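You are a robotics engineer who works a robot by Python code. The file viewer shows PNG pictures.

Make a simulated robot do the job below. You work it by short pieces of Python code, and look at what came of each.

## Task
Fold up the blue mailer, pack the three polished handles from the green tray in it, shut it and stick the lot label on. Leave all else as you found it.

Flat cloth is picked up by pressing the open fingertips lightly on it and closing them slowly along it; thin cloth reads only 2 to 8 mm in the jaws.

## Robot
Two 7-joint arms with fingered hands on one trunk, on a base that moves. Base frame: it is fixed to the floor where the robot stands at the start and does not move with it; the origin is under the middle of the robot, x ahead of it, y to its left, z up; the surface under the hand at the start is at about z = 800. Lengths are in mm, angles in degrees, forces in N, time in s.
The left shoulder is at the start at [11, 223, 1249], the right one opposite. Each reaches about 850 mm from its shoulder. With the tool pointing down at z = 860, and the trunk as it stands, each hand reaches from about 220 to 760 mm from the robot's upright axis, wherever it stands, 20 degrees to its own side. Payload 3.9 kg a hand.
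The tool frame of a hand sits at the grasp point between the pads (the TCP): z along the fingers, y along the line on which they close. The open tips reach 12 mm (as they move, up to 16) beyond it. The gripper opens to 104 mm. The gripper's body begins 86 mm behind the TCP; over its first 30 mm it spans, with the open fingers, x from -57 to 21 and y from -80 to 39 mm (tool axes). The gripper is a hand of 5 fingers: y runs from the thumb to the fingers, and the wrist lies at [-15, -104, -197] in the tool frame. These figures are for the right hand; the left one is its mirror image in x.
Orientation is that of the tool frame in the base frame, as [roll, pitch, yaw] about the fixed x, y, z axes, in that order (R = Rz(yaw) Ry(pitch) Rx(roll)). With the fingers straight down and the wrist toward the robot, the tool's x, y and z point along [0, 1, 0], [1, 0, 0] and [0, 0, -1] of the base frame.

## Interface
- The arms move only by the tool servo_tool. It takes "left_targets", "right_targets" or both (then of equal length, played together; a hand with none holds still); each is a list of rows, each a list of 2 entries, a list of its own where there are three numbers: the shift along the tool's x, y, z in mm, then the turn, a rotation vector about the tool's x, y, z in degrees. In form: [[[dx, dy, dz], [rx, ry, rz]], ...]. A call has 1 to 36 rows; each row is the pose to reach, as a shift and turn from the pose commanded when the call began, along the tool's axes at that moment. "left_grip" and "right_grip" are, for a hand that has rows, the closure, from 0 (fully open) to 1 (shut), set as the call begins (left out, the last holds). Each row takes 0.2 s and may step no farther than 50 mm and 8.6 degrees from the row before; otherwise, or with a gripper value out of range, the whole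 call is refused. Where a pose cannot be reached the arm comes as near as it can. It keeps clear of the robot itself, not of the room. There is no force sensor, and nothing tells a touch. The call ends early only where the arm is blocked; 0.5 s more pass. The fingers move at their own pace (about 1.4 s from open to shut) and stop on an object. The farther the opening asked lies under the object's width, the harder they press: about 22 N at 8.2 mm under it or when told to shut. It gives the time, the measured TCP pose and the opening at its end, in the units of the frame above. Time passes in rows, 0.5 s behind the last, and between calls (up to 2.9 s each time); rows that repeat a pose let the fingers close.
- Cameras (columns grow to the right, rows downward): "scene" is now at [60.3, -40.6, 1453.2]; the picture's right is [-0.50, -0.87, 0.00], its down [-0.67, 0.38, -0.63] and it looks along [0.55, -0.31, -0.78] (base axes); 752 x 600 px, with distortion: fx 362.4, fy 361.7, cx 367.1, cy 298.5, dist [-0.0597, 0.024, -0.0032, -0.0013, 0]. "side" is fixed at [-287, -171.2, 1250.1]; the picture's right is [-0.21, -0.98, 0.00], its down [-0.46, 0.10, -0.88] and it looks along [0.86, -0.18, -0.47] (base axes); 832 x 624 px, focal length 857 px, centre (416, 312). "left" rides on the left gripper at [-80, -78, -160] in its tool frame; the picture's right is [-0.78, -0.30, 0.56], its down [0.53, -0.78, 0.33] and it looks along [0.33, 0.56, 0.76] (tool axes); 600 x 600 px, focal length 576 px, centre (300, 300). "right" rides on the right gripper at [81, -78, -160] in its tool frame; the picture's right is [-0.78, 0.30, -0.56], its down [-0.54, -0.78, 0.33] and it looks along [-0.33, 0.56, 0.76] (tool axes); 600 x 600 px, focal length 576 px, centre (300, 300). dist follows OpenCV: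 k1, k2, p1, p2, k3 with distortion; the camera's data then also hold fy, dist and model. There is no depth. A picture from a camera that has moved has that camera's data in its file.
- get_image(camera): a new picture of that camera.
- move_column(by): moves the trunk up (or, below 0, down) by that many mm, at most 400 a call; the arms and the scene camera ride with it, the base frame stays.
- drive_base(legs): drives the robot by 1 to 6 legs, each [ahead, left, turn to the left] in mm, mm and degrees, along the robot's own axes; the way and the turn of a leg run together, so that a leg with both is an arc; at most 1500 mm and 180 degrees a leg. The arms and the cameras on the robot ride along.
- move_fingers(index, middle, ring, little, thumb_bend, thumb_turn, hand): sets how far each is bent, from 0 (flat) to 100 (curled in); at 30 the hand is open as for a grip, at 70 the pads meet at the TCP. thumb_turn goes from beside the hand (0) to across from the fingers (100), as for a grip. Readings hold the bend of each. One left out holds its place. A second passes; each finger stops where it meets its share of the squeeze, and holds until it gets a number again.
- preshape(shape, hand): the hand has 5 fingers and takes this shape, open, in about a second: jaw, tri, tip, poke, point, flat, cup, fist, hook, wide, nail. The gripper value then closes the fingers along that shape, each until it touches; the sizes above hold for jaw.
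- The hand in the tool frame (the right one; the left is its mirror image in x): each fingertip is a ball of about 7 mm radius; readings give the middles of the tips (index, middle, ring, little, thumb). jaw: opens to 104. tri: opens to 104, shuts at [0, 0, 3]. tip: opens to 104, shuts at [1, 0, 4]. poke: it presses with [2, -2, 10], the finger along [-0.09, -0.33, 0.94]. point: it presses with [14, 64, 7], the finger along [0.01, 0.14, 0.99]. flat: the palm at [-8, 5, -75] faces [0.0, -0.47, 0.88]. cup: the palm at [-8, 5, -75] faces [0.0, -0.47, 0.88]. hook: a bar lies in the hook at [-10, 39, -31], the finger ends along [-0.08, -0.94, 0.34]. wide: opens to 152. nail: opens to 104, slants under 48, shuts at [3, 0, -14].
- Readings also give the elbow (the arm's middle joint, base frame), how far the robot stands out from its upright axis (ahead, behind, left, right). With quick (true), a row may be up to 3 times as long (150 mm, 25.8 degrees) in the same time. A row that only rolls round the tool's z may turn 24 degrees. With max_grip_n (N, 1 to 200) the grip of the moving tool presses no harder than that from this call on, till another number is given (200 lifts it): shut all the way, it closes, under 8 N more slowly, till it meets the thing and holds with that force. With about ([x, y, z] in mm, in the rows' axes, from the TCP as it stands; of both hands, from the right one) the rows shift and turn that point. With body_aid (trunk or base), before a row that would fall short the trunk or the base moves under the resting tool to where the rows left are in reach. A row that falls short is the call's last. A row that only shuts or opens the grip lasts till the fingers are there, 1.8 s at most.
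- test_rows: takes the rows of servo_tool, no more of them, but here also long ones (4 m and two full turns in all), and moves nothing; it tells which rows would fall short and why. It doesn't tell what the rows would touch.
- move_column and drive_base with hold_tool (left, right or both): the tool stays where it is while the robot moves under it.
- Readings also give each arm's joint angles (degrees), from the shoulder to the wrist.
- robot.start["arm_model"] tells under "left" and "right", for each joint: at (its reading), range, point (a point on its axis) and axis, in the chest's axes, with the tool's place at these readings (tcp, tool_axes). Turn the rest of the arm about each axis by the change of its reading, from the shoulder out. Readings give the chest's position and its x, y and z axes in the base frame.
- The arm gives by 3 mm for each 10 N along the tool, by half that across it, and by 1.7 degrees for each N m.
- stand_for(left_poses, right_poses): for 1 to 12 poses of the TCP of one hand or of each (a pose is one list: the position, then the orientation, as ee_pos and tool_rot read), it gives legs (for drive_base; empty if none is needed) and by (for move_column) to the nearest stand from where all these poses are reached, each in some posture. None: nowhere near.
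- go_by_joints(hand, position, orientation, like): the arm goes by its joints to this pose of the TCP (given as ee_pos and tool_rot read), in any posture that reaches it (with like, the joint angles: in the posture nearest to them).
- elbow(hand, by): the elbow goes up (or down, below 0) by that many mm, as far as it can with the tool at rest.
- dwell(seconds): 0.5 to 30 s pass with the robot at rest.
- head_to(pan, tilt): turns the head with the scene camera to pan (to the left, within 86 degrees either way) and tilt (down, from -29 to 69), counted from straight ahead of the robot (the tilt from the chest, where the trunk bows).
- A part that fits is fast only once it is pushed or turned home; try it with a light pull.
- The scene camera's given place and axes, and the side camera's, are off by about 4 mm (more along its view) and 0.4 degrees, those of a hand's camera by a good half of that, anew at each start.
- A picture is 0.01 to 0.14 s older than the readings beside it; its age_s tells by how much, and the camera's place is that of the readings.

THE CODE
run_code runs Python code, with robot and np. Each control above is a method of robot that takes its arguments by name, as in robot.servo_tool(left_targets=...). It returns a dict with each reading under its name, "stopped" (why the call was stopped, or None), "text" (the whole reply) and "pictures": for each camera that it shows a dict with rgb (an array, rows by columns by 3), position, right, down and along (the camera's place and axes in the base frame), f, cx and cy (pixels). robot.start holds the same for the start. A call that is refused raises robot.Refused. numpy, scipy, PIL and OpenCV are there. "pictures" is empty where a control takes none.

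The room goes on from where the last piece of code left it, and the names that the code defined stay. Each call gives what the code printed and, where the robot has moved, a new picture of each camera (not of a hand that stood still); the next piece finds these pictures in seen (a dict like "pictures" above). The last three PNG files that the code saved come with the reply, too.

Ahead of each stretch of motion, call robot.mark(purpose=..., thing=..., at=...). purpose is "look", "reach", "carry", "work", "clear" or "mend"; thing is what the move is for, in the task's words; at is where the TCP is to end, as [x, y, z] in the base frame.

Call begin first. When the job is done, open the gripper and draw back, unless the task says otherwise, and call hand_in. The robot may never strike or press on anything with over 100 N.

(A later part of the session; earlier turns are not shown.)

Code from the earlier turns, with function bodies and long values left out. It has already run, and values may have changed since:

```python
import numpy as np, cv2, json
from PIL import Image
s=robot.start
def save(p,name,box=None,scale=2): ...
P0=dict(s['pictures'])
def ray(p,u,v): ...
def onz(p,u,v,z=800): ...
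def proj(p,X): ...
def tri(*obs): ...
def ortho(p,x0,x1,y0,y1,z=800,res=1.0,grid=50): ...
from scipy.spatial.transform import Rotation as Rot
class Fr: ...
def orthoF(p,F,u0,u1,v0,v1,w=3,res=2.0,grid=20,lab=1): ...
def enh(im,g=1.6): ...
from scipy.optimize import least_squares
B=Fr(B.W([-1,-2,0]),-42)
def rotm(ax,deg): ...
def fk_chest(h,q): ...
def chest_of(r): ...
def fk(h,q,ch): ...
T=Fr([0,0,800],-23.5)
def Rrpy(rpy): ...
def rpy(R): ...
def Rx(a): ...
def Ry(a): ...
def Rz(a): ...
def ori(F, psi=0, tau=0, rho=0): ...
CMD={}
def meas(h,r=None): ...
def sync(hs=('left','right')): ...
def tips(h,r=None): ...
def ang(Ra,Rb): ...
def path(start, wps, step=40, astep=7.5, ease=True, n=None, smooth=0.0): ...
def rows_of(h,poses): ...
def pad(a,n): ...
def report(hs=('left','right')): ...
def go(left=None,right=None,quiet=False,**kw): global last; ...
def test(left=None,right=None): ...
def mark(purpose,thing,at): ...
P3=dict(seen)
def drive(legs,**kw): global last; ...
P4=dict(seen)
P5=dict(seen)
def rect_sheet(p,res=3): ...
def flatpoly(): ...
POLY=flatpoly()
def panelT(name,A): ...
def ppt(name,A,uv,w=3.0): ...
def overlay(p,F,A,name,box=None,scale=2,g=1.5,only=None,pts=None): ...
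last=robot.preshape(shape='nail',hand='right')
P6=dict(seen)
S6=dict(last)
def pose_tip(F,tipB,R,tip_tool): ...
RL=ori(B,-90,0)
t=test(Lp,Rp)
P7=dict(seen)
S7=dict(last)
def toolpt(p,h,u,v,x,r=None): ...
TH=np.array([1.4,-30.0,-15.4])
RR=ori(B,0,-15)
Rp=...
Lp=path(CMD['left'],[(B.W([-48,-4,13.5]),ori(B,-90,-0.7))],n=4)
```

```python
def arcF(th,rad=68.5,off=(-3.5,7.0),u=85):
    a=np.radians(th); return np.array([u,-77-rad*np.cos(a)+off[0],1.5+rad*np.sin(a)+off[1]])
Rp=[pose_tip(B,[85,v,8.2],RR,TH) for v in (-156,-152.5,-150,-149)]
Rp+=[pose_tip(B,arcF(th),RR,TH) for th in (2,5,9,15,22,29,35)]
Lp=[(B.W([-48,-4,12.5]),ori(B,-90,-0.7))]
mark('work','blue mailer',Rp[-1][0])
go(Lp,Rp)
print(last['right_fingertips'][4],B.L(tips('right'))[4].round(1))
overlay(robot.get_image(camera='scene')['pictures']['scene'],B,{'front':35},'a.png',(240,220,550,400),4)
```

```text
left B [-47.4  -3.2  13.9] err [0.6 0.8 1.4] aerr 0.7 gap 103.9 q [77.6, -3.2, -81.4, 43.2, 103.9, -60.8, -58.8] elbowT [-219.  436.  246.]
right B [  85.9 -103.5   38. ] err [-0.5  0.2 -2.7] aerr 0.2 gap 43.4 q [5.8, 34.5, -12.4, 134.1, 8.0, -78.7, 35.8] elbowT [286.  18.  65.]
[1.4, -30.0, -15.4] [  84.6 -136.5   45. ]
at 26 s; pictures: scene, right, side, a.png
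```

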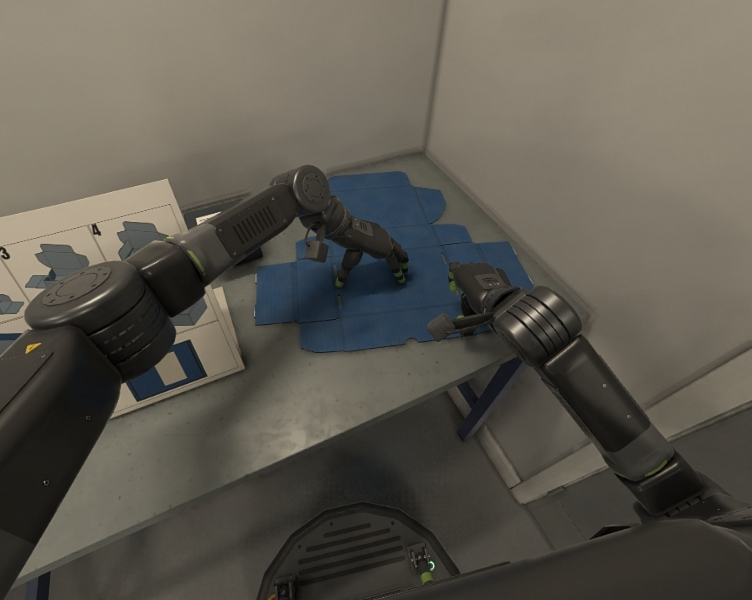

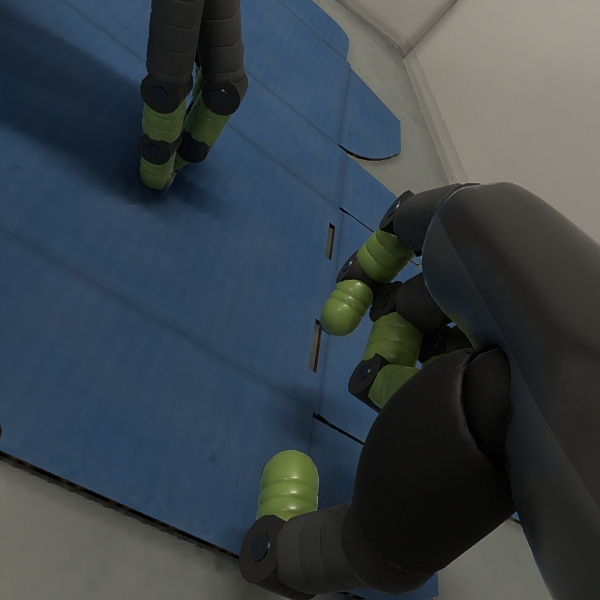

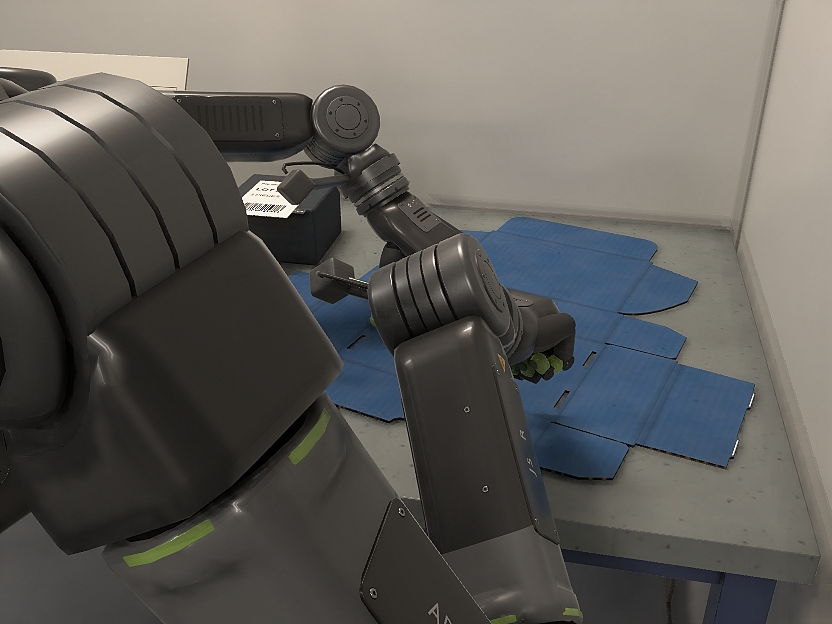

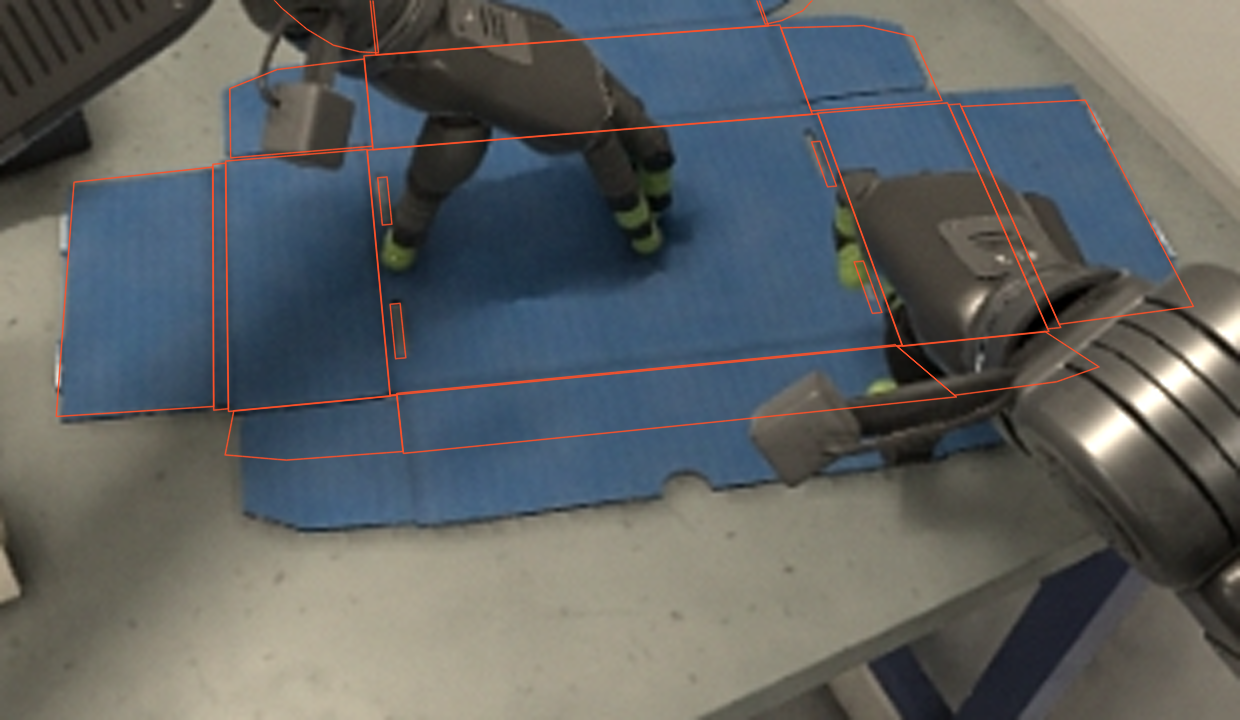

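```python
P8=dict(seen); S8=dict(last)
def blue(p):
    im=cv2.GaussianBlur(p['rgb'].astype(np.float32),(0,0),0.6)
    return (im[...,2]-im[...,0])/(im.sum(-1)+30)
def samp(img,uv):
    return cv2.remap(img,uv[...,0].astype(np.float32),uv[...,1].astype(np.float32),cv2.INTER_LINEAR,borderValue=np.nan)
a=enh(orthoF(P8['right'],B,-40,200,-180,100,3,3.2),1.9); b=enh(orthoF(P8['side'],B,-40,290,-180,100,3,3.2),1.6)
Image.fromarray(np.hstack([a,b])).save('a.png')
save(enh(P8['right']['rgb'],2.2),'b.png',(0,400,300,600),4)
```

```text
at 26 s; pictures: a.png, b.png
```

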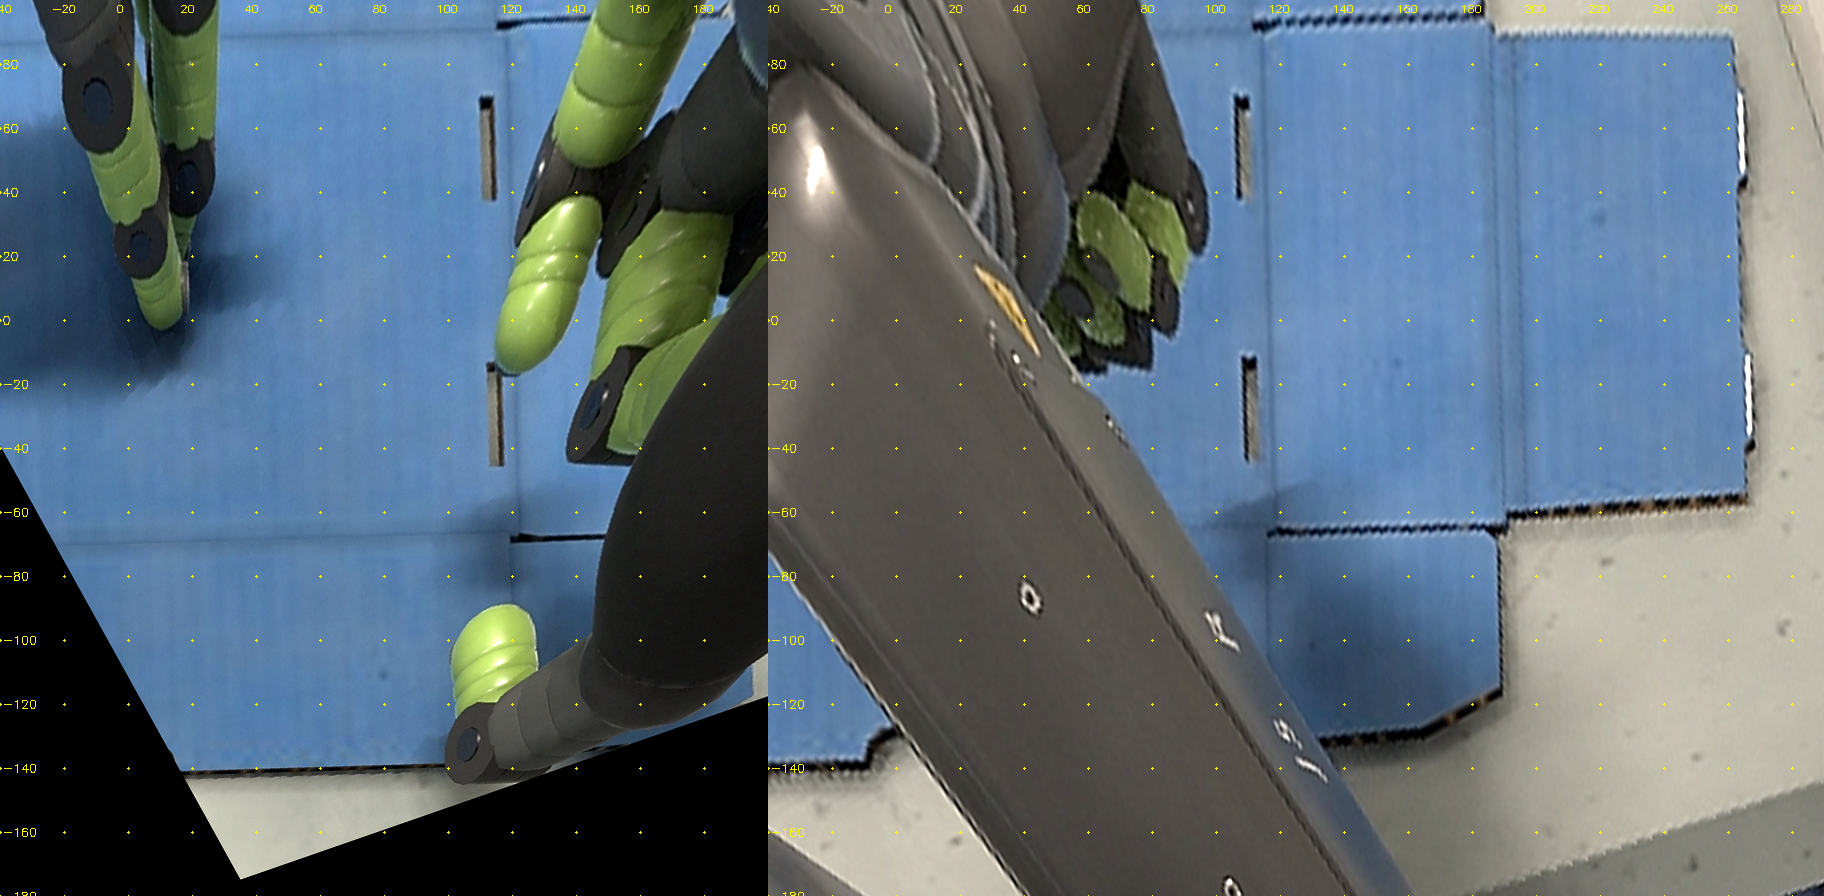

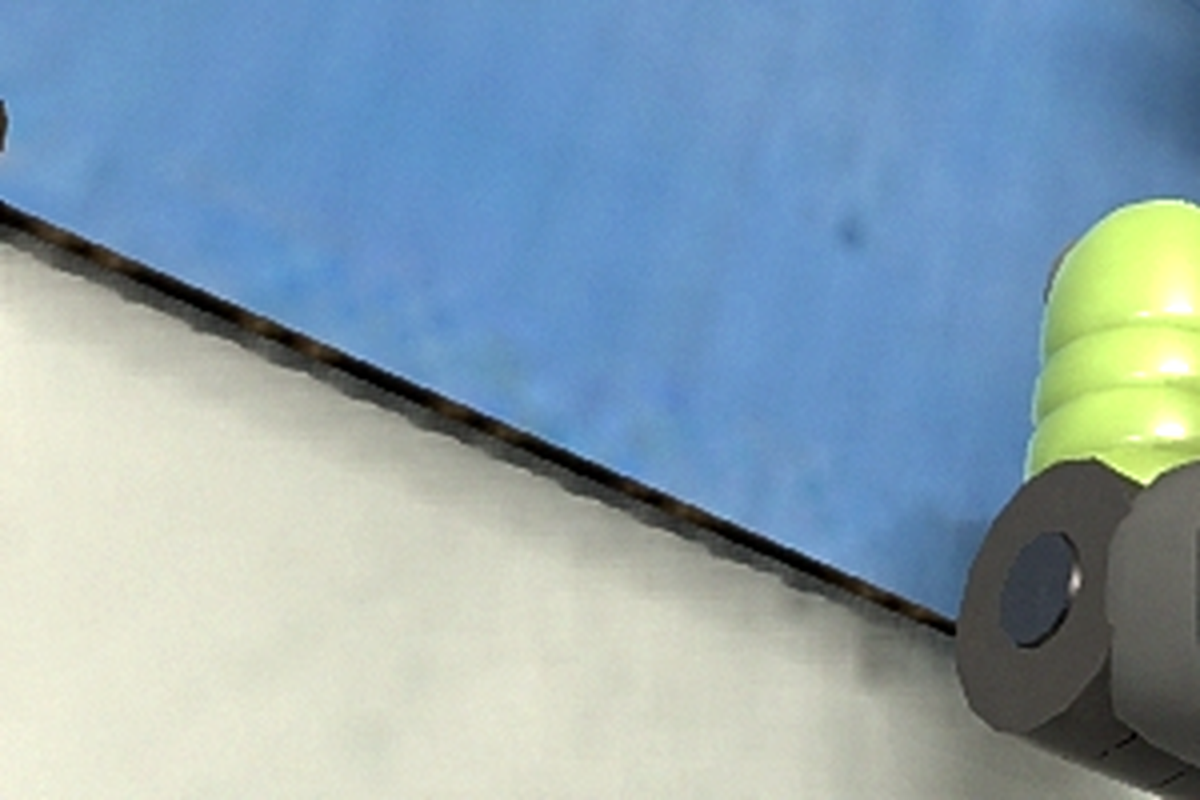

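```python
def corr(p,x):
    # x: 3 shifts (camera axes right,down,along), 3 rotations (deg)
    A=np.stack([p['right'],p['down'],p['along']],1).astype(float)
    U,_,Vt=np.linalg.svd(A); A=U@Vt
    A2=A@Rot.from_rotvec(np.radians(x[3:6])).as_matrix()
    q=dict(p); q['position']=np.array(p['position'],float)+A@x[:3]; q['right'],q['down'],q['along']=A2.T
    return q
# outer edges of the blank: (panel, a, b) with the board on the left-hand side determined by centroid
def outer_edges():
    E=[('front',(-114,-148),(-14,-148)),('front',(14,-148),(114,-148)),('tuck',(-83,364),(83,364))]
    for sg,n in ((1,'R'),(-1,'L')):
        E+=[('tuck',(sg*103,303),(sg*103,344)),('dust'+n,(sg*171,218),(sg*171,268)),('dust'+n,(sg*168,272),(sg*114,290))]
        for k,sv in (('earF',-1),('earB',1)):
            E+=[(k+n,(sg*188.5,sv*84),(sg*188.5,sv*128)),(k+n,(sg*186,sv*132.2),(sg*166,sv*141.6)),(k+n,(sg*160,sv*143.2),(sg*122,sv*145.6))]
        for sv in (1,-1):
            E+=[('in'+n,(sg*201,sv*73.9),(sg*264,sv*71.6)),('in'+n,(sg*267,sv*59),(sg*267,sv*69))]
        E+=[('in'+n,(sg*267,-22),(sg*267,22))]
    out=[]
    for k,a,b in E:
        a=np.array(a,float);b=np.array(b,float);L=np.linalg.norm(b-a);t=(b-a)/L;nn=np.array([t[1],-t[0]])
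        if nn@(a-np.mean(POLY[k],0))<0: nn=-nn
        for x in np.linspace(0,1,max(2,int(L/8))): out.append((k,a+x*(b-a),nn))
    for sg in (1,-1):
        for v in list(np.arange(29,55,6.))+list(-np.arange(29,55,6.)):
            out.append(('floor',np.array([sg*110.3,v]),np.array([sg,0.]))); out.append(('floor',np.array([sg*115,v]),np.array([-sg,0.])))
        for v,nv in ((25,1),(57,-1),(-25,-1),(-57,1)): out.append(('floor',np.array([sg*112.6,v]),np.array([0.,nv])))
    return out
EDG=outer_edges()
def edge_obs(p,F,A,rng=5,E=None):
    b=blue(p); g=p['rgb'].astype(np.float32).mean(-1); H,Wd=b.shape; obs=[]
    for k,q,nn in (E or EDG):
        X=F.W(ppt(k,A,[q,q+nn,q+np.array([-nn[1],nn[0]])]))
        if (X[0]-p['position'])@p['along']<40: continue
        uv=proj(p,X)
        if not(8<uv[0,0]<Wd-8 and 8<uv[0,1]<H-8): continue
        t=uv[2]-uv[0]; n=np.array([t[1],-t[0]]); n/=np.linalg.norm(n)
        if n@(uv[1]-uv[0])<0: n=-n
        sc=n@(uv[1]-uv[0]); R_=max(3,rng*sc)
        ss=np.arange(-R_-2,R_+2.01,0.25); pr=samp(b,(uv[0]+ss[:,None]*n)[None])[0]
        if np.isnan(pr).any(): continue
        dv=pr[:-4]-pr[4:]; i=int(np.argmax(dv))
        if dv[i]<0.03 or i<3 or i>len(dv)-4 or pr[max(0,i-6)]<0.1: continue
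        lo=max(0,i-6); hi=min(len(dv),i+7); wv=np.clip(dv[lo:hi]-0.3*dv[i],0,None); s0=(wv*ss[lo+2:hi+2]).sum()/wv.sum()
        obs.append((k,q,uv[0]+s0*n,n))
    return obs
sets=[P0,P3,P4,P5,P6,P7]
cams=['scene','left','right','side']
def unpack(x): return {c:x[6*i:6*i+6] for i,c in enumerate(cams)},Fr(B0.o+x[24:27],B0.hd+x[27])
B0=B; x=np.zeros(28)
ballobs=[]
for it in range(3):
    C,F=unpack(x); OBS=[]
    for P in sets:
        for c in cams:
            if c=='side' and P is not P0: continue
            o=edge_obs(corr(P[c],C[c]),F,{},rng=7 if it==0 else 3)
            if len(o)>8: OBS.append((P[c],c,np.array([ppt(k,{},q) for k,q,_,_ in o]),np.array([a[2] for a in o]),np.array([a[3] for a in o])))
    def res(x):
        C,F=unpack(x); r=[]
        for p,c,X,uv,n in OBS: r.append(((proj(corr(p,C[c]),F.W(X))-uv)*n).sum(1)/2.0)
        for c in cams:
            sp,sr=(4,.4) if c in('scene','side') else (2.3,.25)
            r.append(C[c][:3]/sp*1.0); r.append(C[c][3:]/sr*1.0)
        return np.concatenate(r)
    sol=least_squares(res,x,loss='soft_l1',f_scale=0.7); x=sol.x
C,F=unpack(x)
for c in cams: print(c,C[c].round(2))
print(B0.L(F.o).round(1),F.hd)
for p,c,X,uv,n in OBS:
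    e=((proj(corr(p,C[c]),F.W(X))-uv)*n).sum(1); print(c,len(e),np.median(e).round(2),np.median(abs(e)).round(2))
```

```text
scene [ 2.08  4.22 -0.58  0.19 -0.07  0.07]
left [ 0.18  0.33  0.03 -0.03  0.02  0.1 ]
right [-2.76  0.93 -0.47 -0.37  0.1  -0.01]
side [ 0.65  0.58 -7.96 -0.25 -0.08  0.2 ]
[ 2.2 -3.5 -1.6] -42.07430840139319
scene 214 0.24 0.28
right 90 -0.09 0.39
side 195 -0.17 0.28
scene 213 0.18 0.22
right 85 -0.1 0.52
scene 120 0.03 0.16
left 35 0.1 0.31
right 29 1.91 1.91
scene 192 0.27 0.3
left 121 -0.09 0.48
right 91 0.33 0.55
scene 166 0.08 0.32
left 107 -0.18 0.72
right 74 -0.27 0.32
scene 170 0.09 0.28
left 47 -0.31 0.38
right 63 -0.52 0.6
at 26 s; pictures: none, as the robot has not moved
```

```python
CAL={c:C[c].copy() for c in cams}
def cc(P): return {c:corr(P[c],CAL[c]) for c in P}
def balls(p,X,box,scale,g=1.7,rad=7.3):
    im=enh(p['rgb'],g); im=cv2.resize(im[box[1]:box[3],box[0]:box[2]],None,fx=scale,fy=scale,interpolation=cv2.INTER_CUBIC)
    for x in X:
        d=(x-p['position'])@p['along']
        if d<30: continue
        dd=(x-p['position']); dd/=np.linalg.norm(dd); e1=np.cross(dd,[0.3,0.5,0.8]); e1/=np.linalg.norm(e1); e2=np.cross(dd,e1)
        a=np.linspace(0,2*np.pi,40)[:,None]
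        uv=(proj(p,x+rad*(np.cos(a)*e1+np.sin(a)*e2))-box[:2]+0.5)*scale-0.5
        cv2.polylines(im,[(uv*16).astype(np.int32)],True,(255,0,255),1,cv2.LINE_AA,4)
    return im
Q=cc(P7); X=list(tips('right',S7))+list(tips('left',S7))
a=balls(Q['right'],X,(140,120,400,520),2.2); b=balls(Q['left'],X,(170,200,430,600),2.2)
Image.fromarray(np.hstack([a,b])).save('a.png')
Image.fromarray(balls(Q['scene'],X,(320,250,500,370),7)).save('b.png')
Q=cc(P6); X=list(tips('right',S6))+list(tips('left',S6))
Image.fromarray(balls(Q['scene'],X,(255,230,500,340),5.5)).save('c.png')
```

```text
at 26 s; pictures: a.png, b.png, c.png
```

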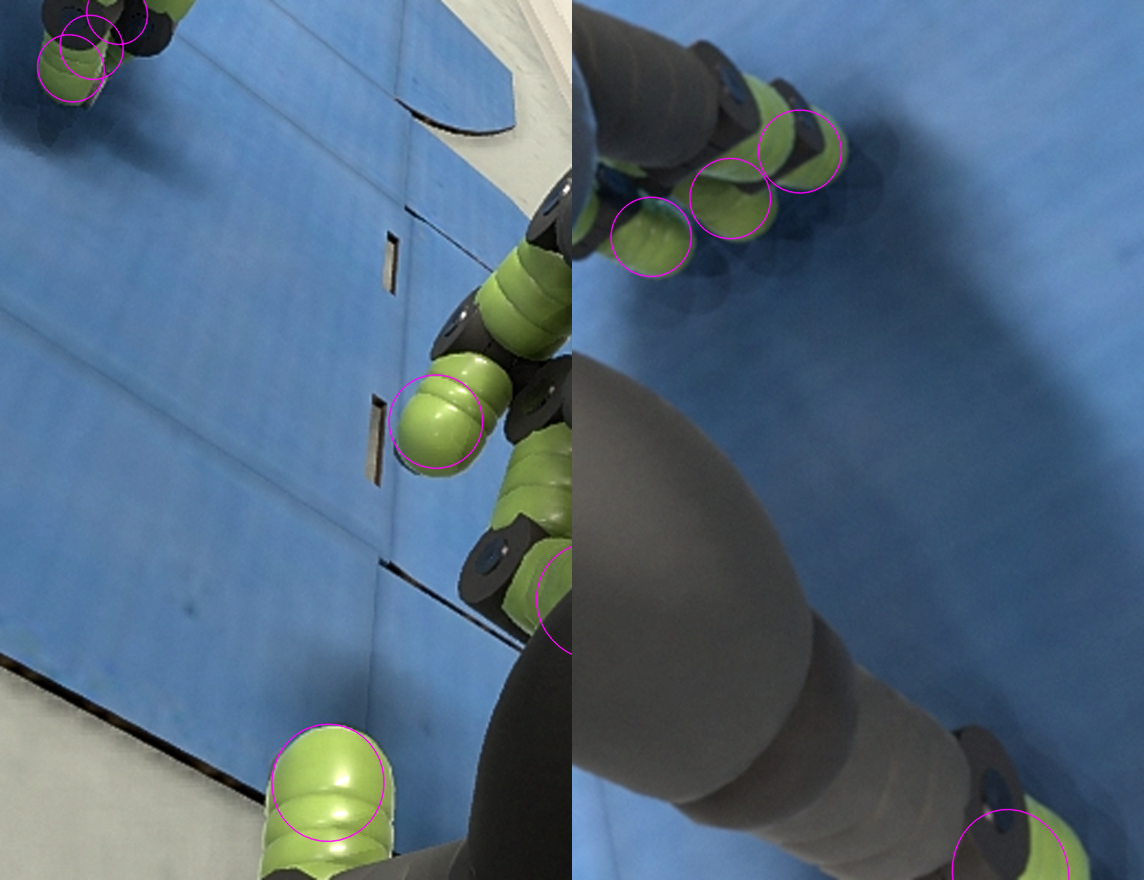

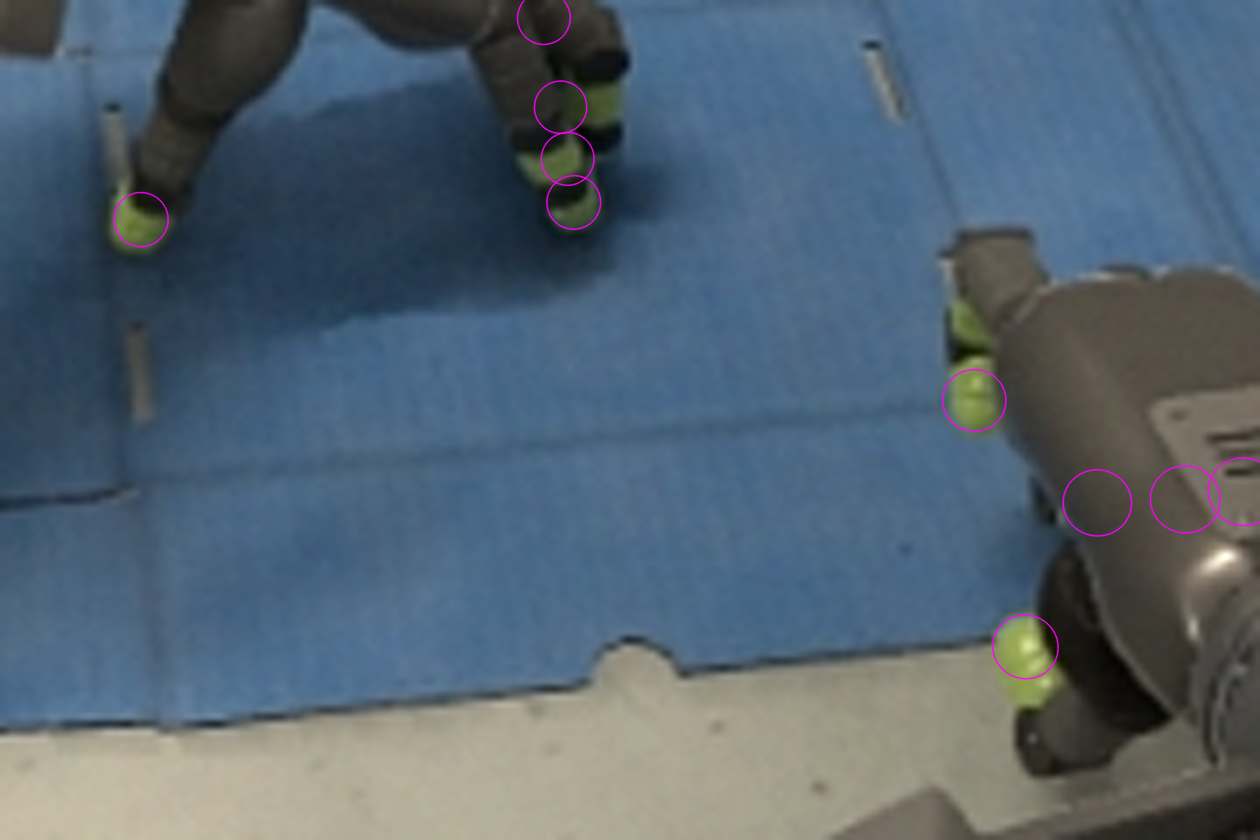

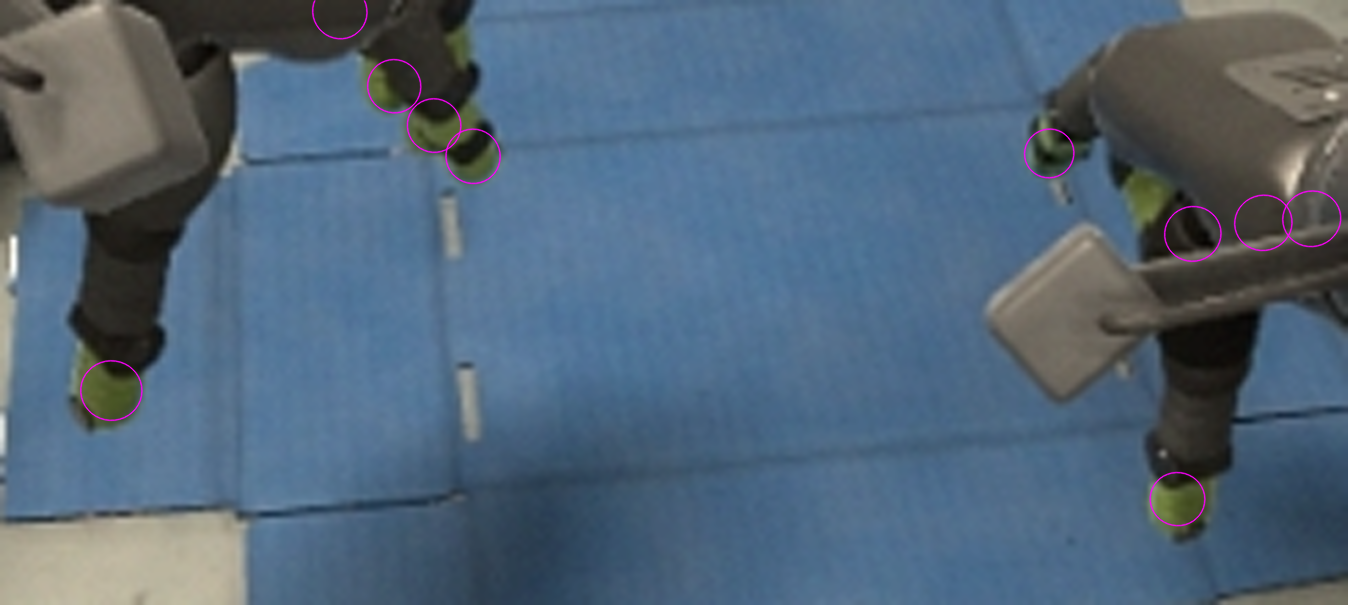

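```python
ZT=float(F.o[2]); print(ZT)
def fit(Q,F0,A0,free=(),use=None,pose=True,rng=(8,4,3),E=None,extra=(),verbose=True):
    use=use or list(Q.keys()); x=np.zeros(3+len(free)); x[3:]=[A0.get(k,0) for k in free]
    def un(x):
        A=dict(A0); A.update({k:float(v) for k,v in zip(free,x[3:])})
        return Fr(F0.o+x[0]*F0.u+x[1]*F0.v,F0.hd+x[2]),A
    for rg in rng:
        Fx,A=un(x); O={c:edge_obs(Q[c],Fx,A,rg,E) for c in use}
        def res(x):
            Fx,A=un(x); r=[x[:3]*(0.01 if pose else 100),(x[3:]-[A0.get(k,0) for k in free])*0.005]
            TT={k:panelT(k,A) for k in POLY}
            for c,o in O.items():
                if not o: continue
                X=np.array([TT[k][0]@np.array([q[0],q[1],3])+TT[k][1] for k,q,_,_ in o])
                r.append(((proj(Q[c],Fx.W(X))-np.array([a[2] for a in o]))*np.array([a[3] for a in o])).sum(1))
            for c,k,q,uv in extra: r.append(3*(proj(Q[c],Fx.W(ppt(k,A,q[:2],q[2] if len(q)>2 else 3)))-uv))
            return np.concatenate(r)
        sol=least_squares(res,x,loss='cauchy',f_scale=0.8); x=sol.x
    Fx,A=un(x)
    if verbose: print('shift',x[:3].round(2),{k:round(A[k],1) for k in free},{c:len(o) for c,o in O.items()},'med',np.median(abs(sol.fun[3:])).round(2))
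    return Fx,A
Q=cc(P8); Q['left']=corr(robot.get_image(camera='left')['pictures']['left'],CAL['left'])
Fi=Fr(F.W([0,6,0]),F.hd+1.6)
B,A=fit(Q,Fi,{},free=('front',))
for c in Q: fit(Q,B,A,free=('front',),use=[c])
print(B.o,B.hd,B.L(tips('left')).round(1),B.L(tips('right'))[4])
```

```text
798.413625809668
shift [-1.73  1.06  0.03] {'front': 0.8} {'scene': 167, 'right': 60, 'left': 42, 'side': 136} med 0.37
shift [ 0.24 -0.14 -0.02] {'front': -0.2} {'scene': 167} med 0.25
shift [-0.48  2.47 -0.08] {'front': -3.2} {'right': 58} med 0.37
shift [-0.24 -0.06  0.25] {'front': 6.9} {'left': 40} med 1.25
shift [ 0.27 -0.62 -0.03] {'front': 0.9} {'side': 137} med 0.18
[ 431.47594862 -381.5546028   798.41362581] -40.43961849191471 [[   9.9  -12.9   13.9]
 [  12.2    4.2   13.2]
 [  13.    20.1   16.8]
 [   9.5   35.6   36.8]
 [-107.9   -2.6   11.8]] [  80.28380196 -142.18909509   46.58195285]
at 26 s; pictures: none, as the robot has not moved
```

```python
mark('mend','blue mailer',meas('left')[0])
last=robot.move_fingers(index=23,middle=21,ring=21,thumb_bend=22,hand='left')
print(last['left_fingertips'],last['left_bend']); report(); print(B.L(tips('left')).round(1))
```

```text
[[-6.7, 66.3, 0.0], [10.7, 74.2, 0.8], [29.2, 71.9, -5.2], [42.7, 56.7, -19.8], [0.9, -66.3, -1.1]] [24.0, 21.0, 21.0, 30.0, 23.0, 97.0]
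left B [-48.   -6.5  12.9] err [ 0.6 -0.3 -1.2] aerr 0.4 gap 117.4 q [77.6, -3.4, -81.7, 43.2, 103.4, -61.0, -58.4] elbowT [-220.  440.  245.]
right B [  82.5 -109.1   39.2] err [-0.5  0.3 -3.1] aerr 0.2 gap 43.4 q [5.7, 34.4, -12.4, 134.2, 7.9, -78.7, 35.8] elbowT [286.  17.  64.]
[[  18.   -15.2   13.5]
 [  26.5    1.9   12.9]
 [  24.7   20.5   19. ]
 [   9.7   34.4   33.5]
 [-114.3   -3.5   13.3]]
at 28 s; pictures: scene, left, side
```

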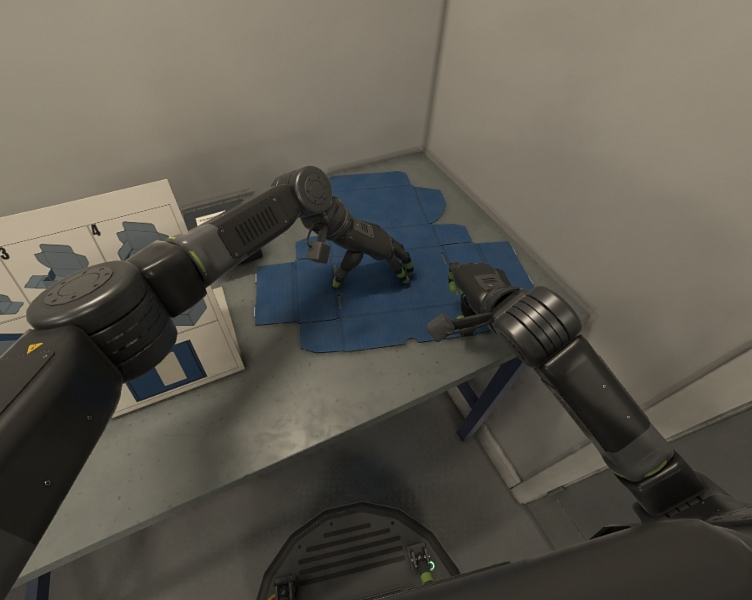

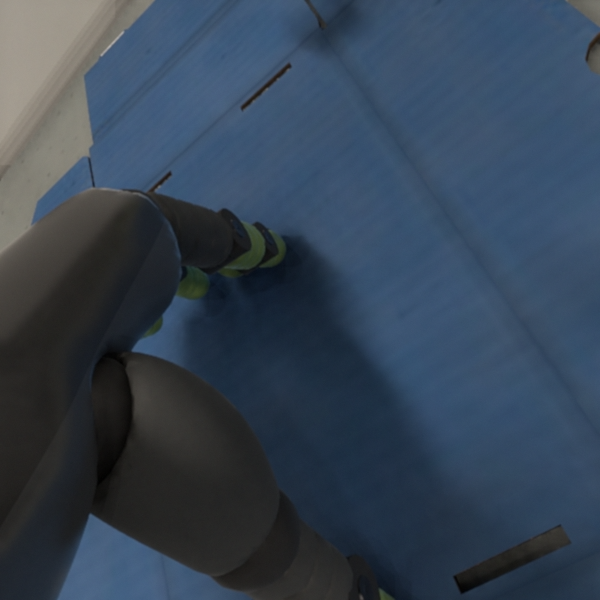

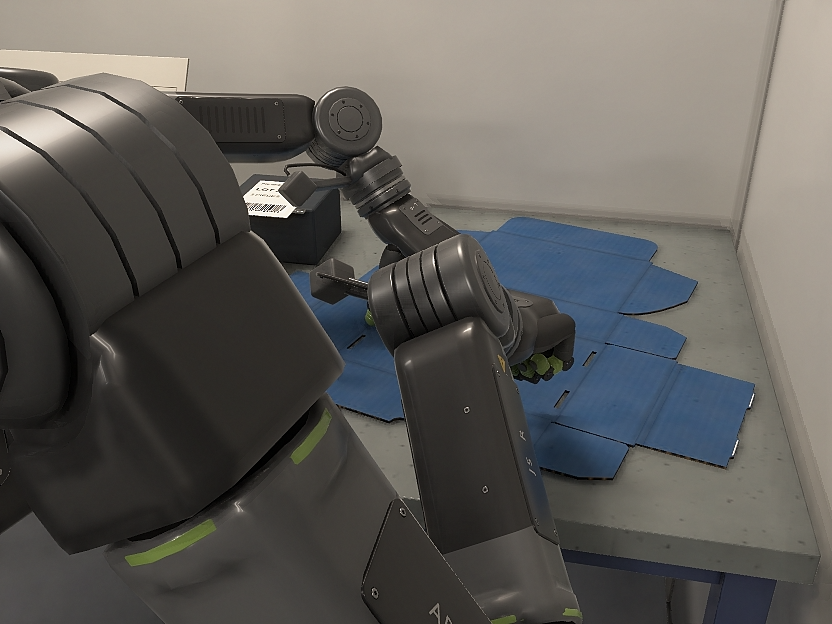

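```python
NT=TH+np.array([0,3.3,11.9])
RL=ori(B,-90,0)
Lp=[(B.W([-46,0,15.5]),RL),(B.W([-43,9,15]),RL),(B.W([-42,12,13]),RL),(B.W([-42,12,9]),RL),(B.W([-42,12,6]),RL)]
RR=ori(B,0,-15)
Rp=path(CMD['right'],[pose_tip(B,[85,-158,16],RR,NT),pose_tip(B,[85,-155,6],RR,NT)],step=14)
mark('mend','blue mailer',Rp[-1][0])
go(Lp,Rp)
def nailpos(h,NT): p,R=meas(h); return B.L(p+R@NT)
print(nailpos('right',NT).round(1),'\n',last['left_fingertips'],'\n',B.L(tips('left')).round(1))
def look(cs=('scene','left','right','side')):
    return {c:corr(robot.get_image(camera=c)['pictures'][c],CAL[c]) for c in cs}
Q=look()
for c in Q: fit(Q,B,A,free=('front',),use=[c])
```

```text
left B [-40.9  11.1  11.4] err [ 1.1 -0.9  5.4] aerr 0.9 gap 114.6 q [78.2, -9.8, -79.7, 30.2, 104.2, -62.6, -64.2] elbowT [-187.  422.  252.]
right B [  85.7 -127.6    7. ] err [-0.7  0.7 -2.5] aerr 0.1 gap 43.4 q [-2.2, 35.3, -11.4, 133.5, 5.9, -70.7, 36.2] elbowT [279. -16.  66.]
[  84.2 -154.3    3.5] 
 [[-7.1, 66.0, -0.5], [13.0, 76.8, 0.4], [29.2, 71.9, -5.2], [42.7, 56.7, -19.8], [1.5, -63.2, 0.2]] 
 [[  25.     3.3   12.3]
 [  36.    23.2   11.6]
 [  31.2   39.4   17.3]
 [  16.1   53.    31.9]
 [-104.1   13.4   10.8]]
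shift [0.71 0.09 0.08] {'front': -0.2} {'scene': 166} med 0.2
shift [ 1.5   2.01 -0.25] {'front': 0.8} {'left': 43} med 0.51
shift [ 1.05  9.6  -0.11] {'front': -7.0} {'right': 47} med 0.23
shift [ 0.71 -0.34  0.03] {'front': 0.9} {'side': 134} med 0.23
at 31 s; pictures: scene, right, left, side
```

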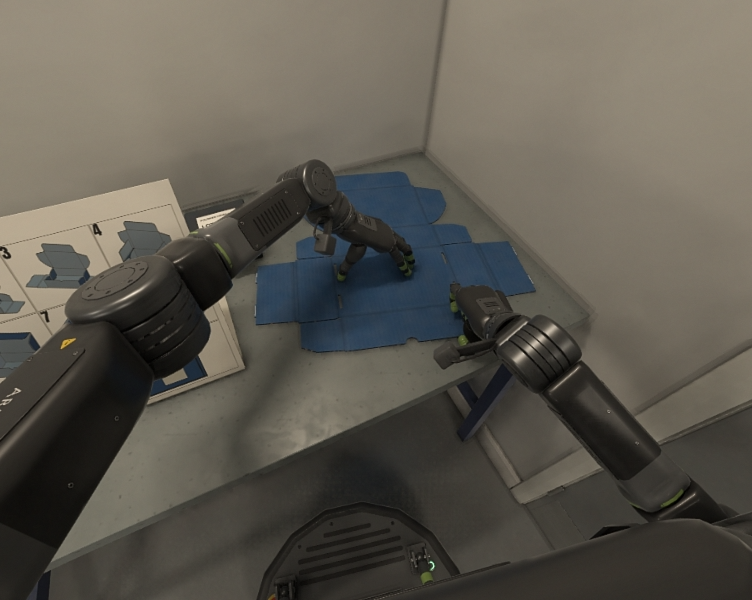

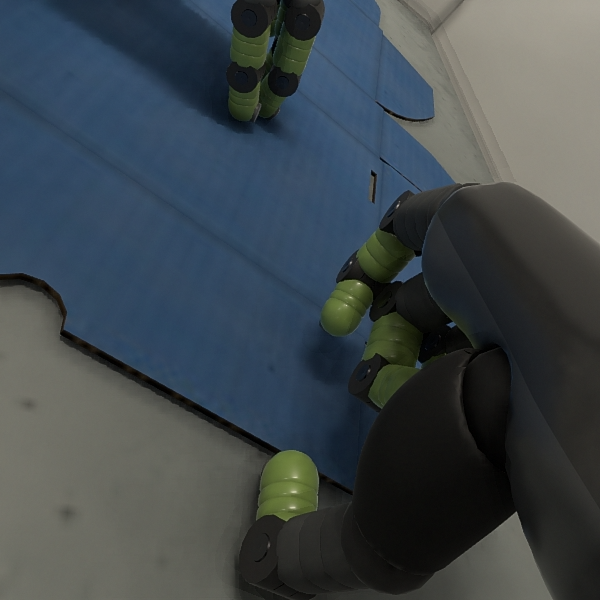

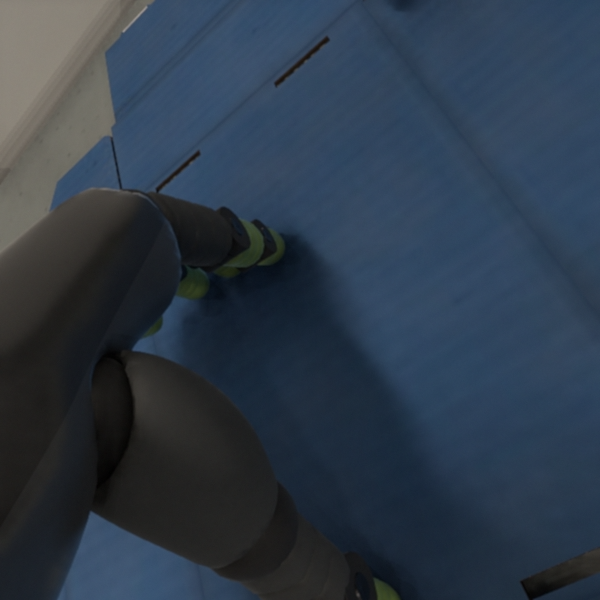

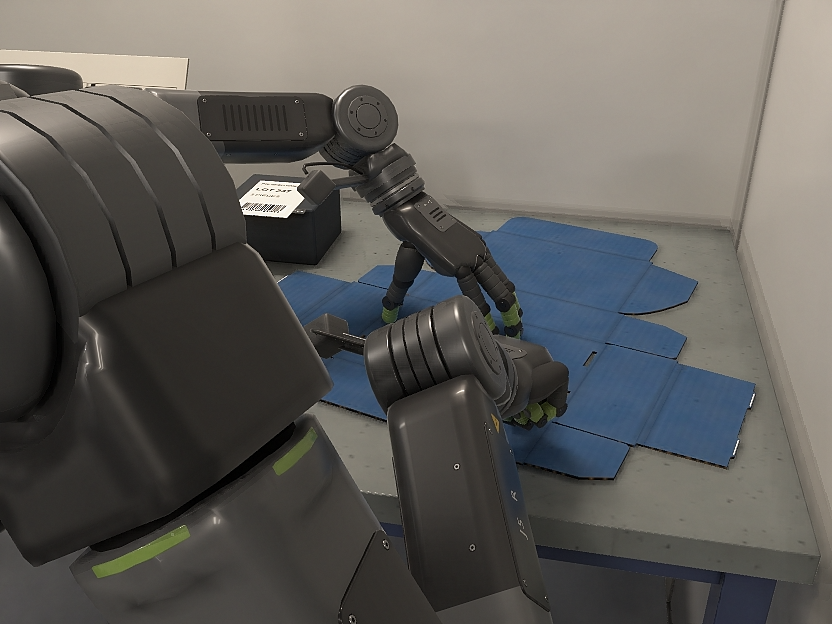

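```python
for z in (3,4,6):
    print(z,[B.L(onz(Q['right'],u,v,ZT+z)).round(1) for u,v in [(63,330),(170,390),(268,445),(373,171),(373,203)]])
overlay(Q['right'],B,{'front':0.8},'a.png',(0,100,460,560),2.5,g=2)
```

```text
3 [array([  11. , -144.5,    3. ]), array([  45.3, -144.6,    3. ]), array([  81.5, -144.7,    3. ]), array([113.5,  63.8,   3. ]), array([115.6,  31. ,   3. ])]
4 [array([  10.9, -145.2,    4. ]), array([  45. , -145.3,    4. ]), array([  81. , -145.4,    4. ]), array([112.7,  61.5,   4. ]), array([114.8,  29. ,   4. ])]
6 [array([  10.8, -146.6,    6. ]), array([  44.4, -146.8,    6. ]), array([  79.8, -146.9,    6. ]), array([111.1,  57.1,   6. ]), array([113.1,  25. ,   6. ])]
at 31 s; pictures: a.png
```

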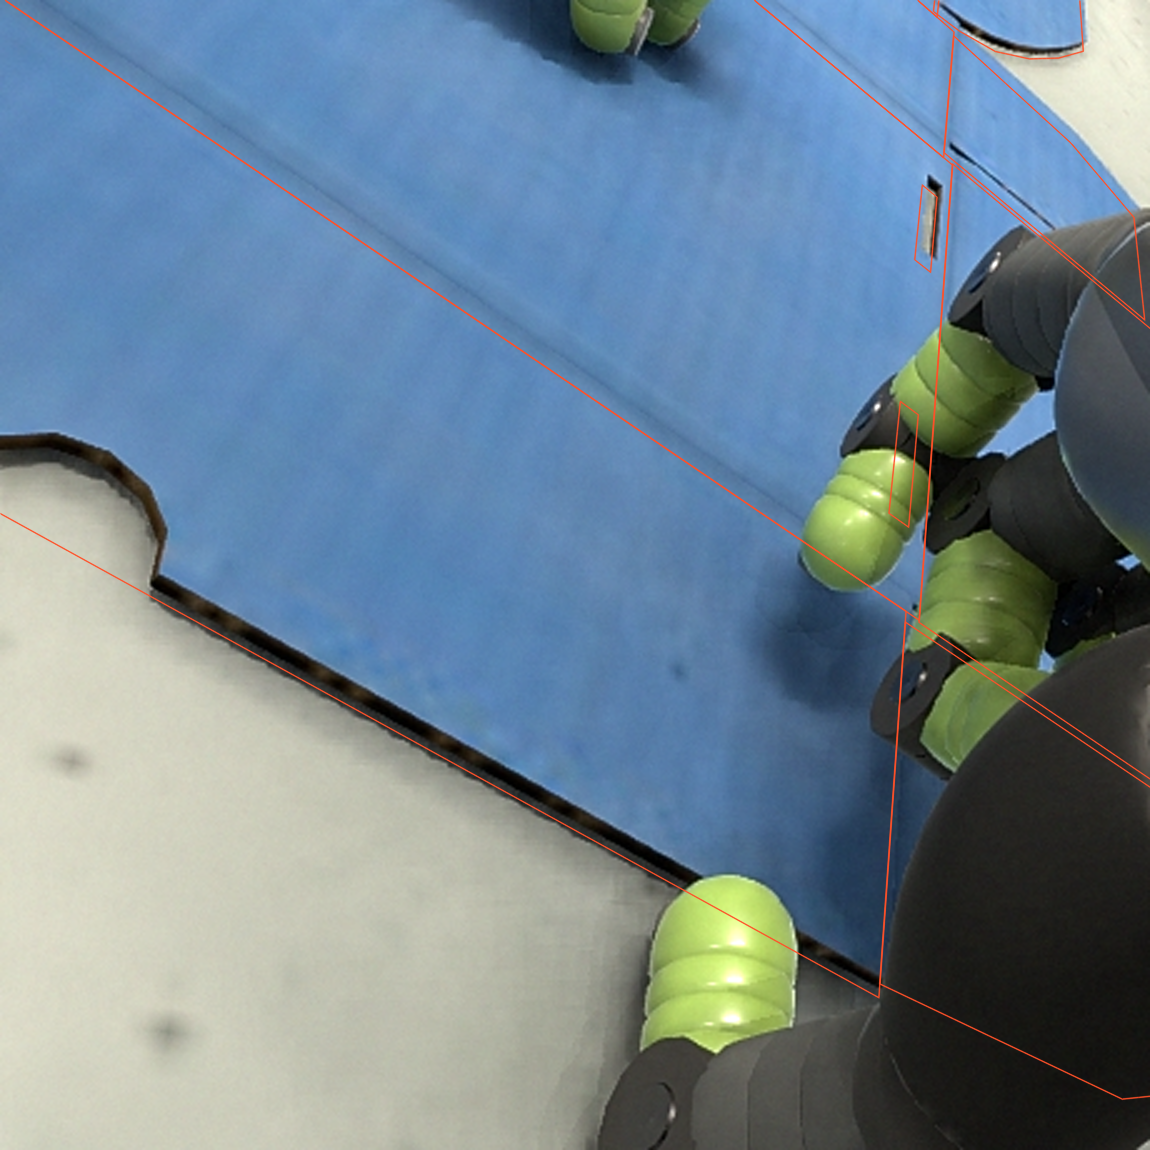

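```python
def arcN(th,e,u=85,dz=3.5):
    a=np.radians(th); rad=71-e
    return np.array([u,-77-rad*np.cos(a)-1.5*np.sin(a),1.5+rad*np.sin(a)-1.5*np.cos(a)+dz])
Rp=[pose_tip(B,[85,v,w],RR,NT) for v,w in ((-154,2.5),(-151,2),(-147.5,2),(-144.5,2),(-143,2))]
for th in (1,4,8,14,21,28,35,40):
    Rp.append(pose_tip(B,arcN(th,5+th*0.05),ori(B,0,-15-th*0.25),NT))
mark('work','blue mailer',Rp[-1][0])
go(None,Rp)
Q=look(); print(nailpos('right',NT).round(1))
B1,A1=fit(Q,B,A,free=(),use=['scene','side'],E=[e for e in EDG if e[0] not in('front','earFR','earFL')])
overlay(Q['scene'],B1,{'front':40},'a.png',(240,220,550,400),4)
```

```text
right B [  87.4 -100.6   51.6] err [ 1.   0.7 -1.5] aerr 0.2 gap 43.5 q [-0.4, 35.0, -10.6, 135.2, 0.9, -65.9, 37.1] elbowT [280.  -9.  64.]
[  86.  -126.3   43.4]
shift [2.49 3.3  1.39] {} {'scene': 135, 'side': 126} med 0.27
at 34 s; pictures: scene, right, side, a.png
```

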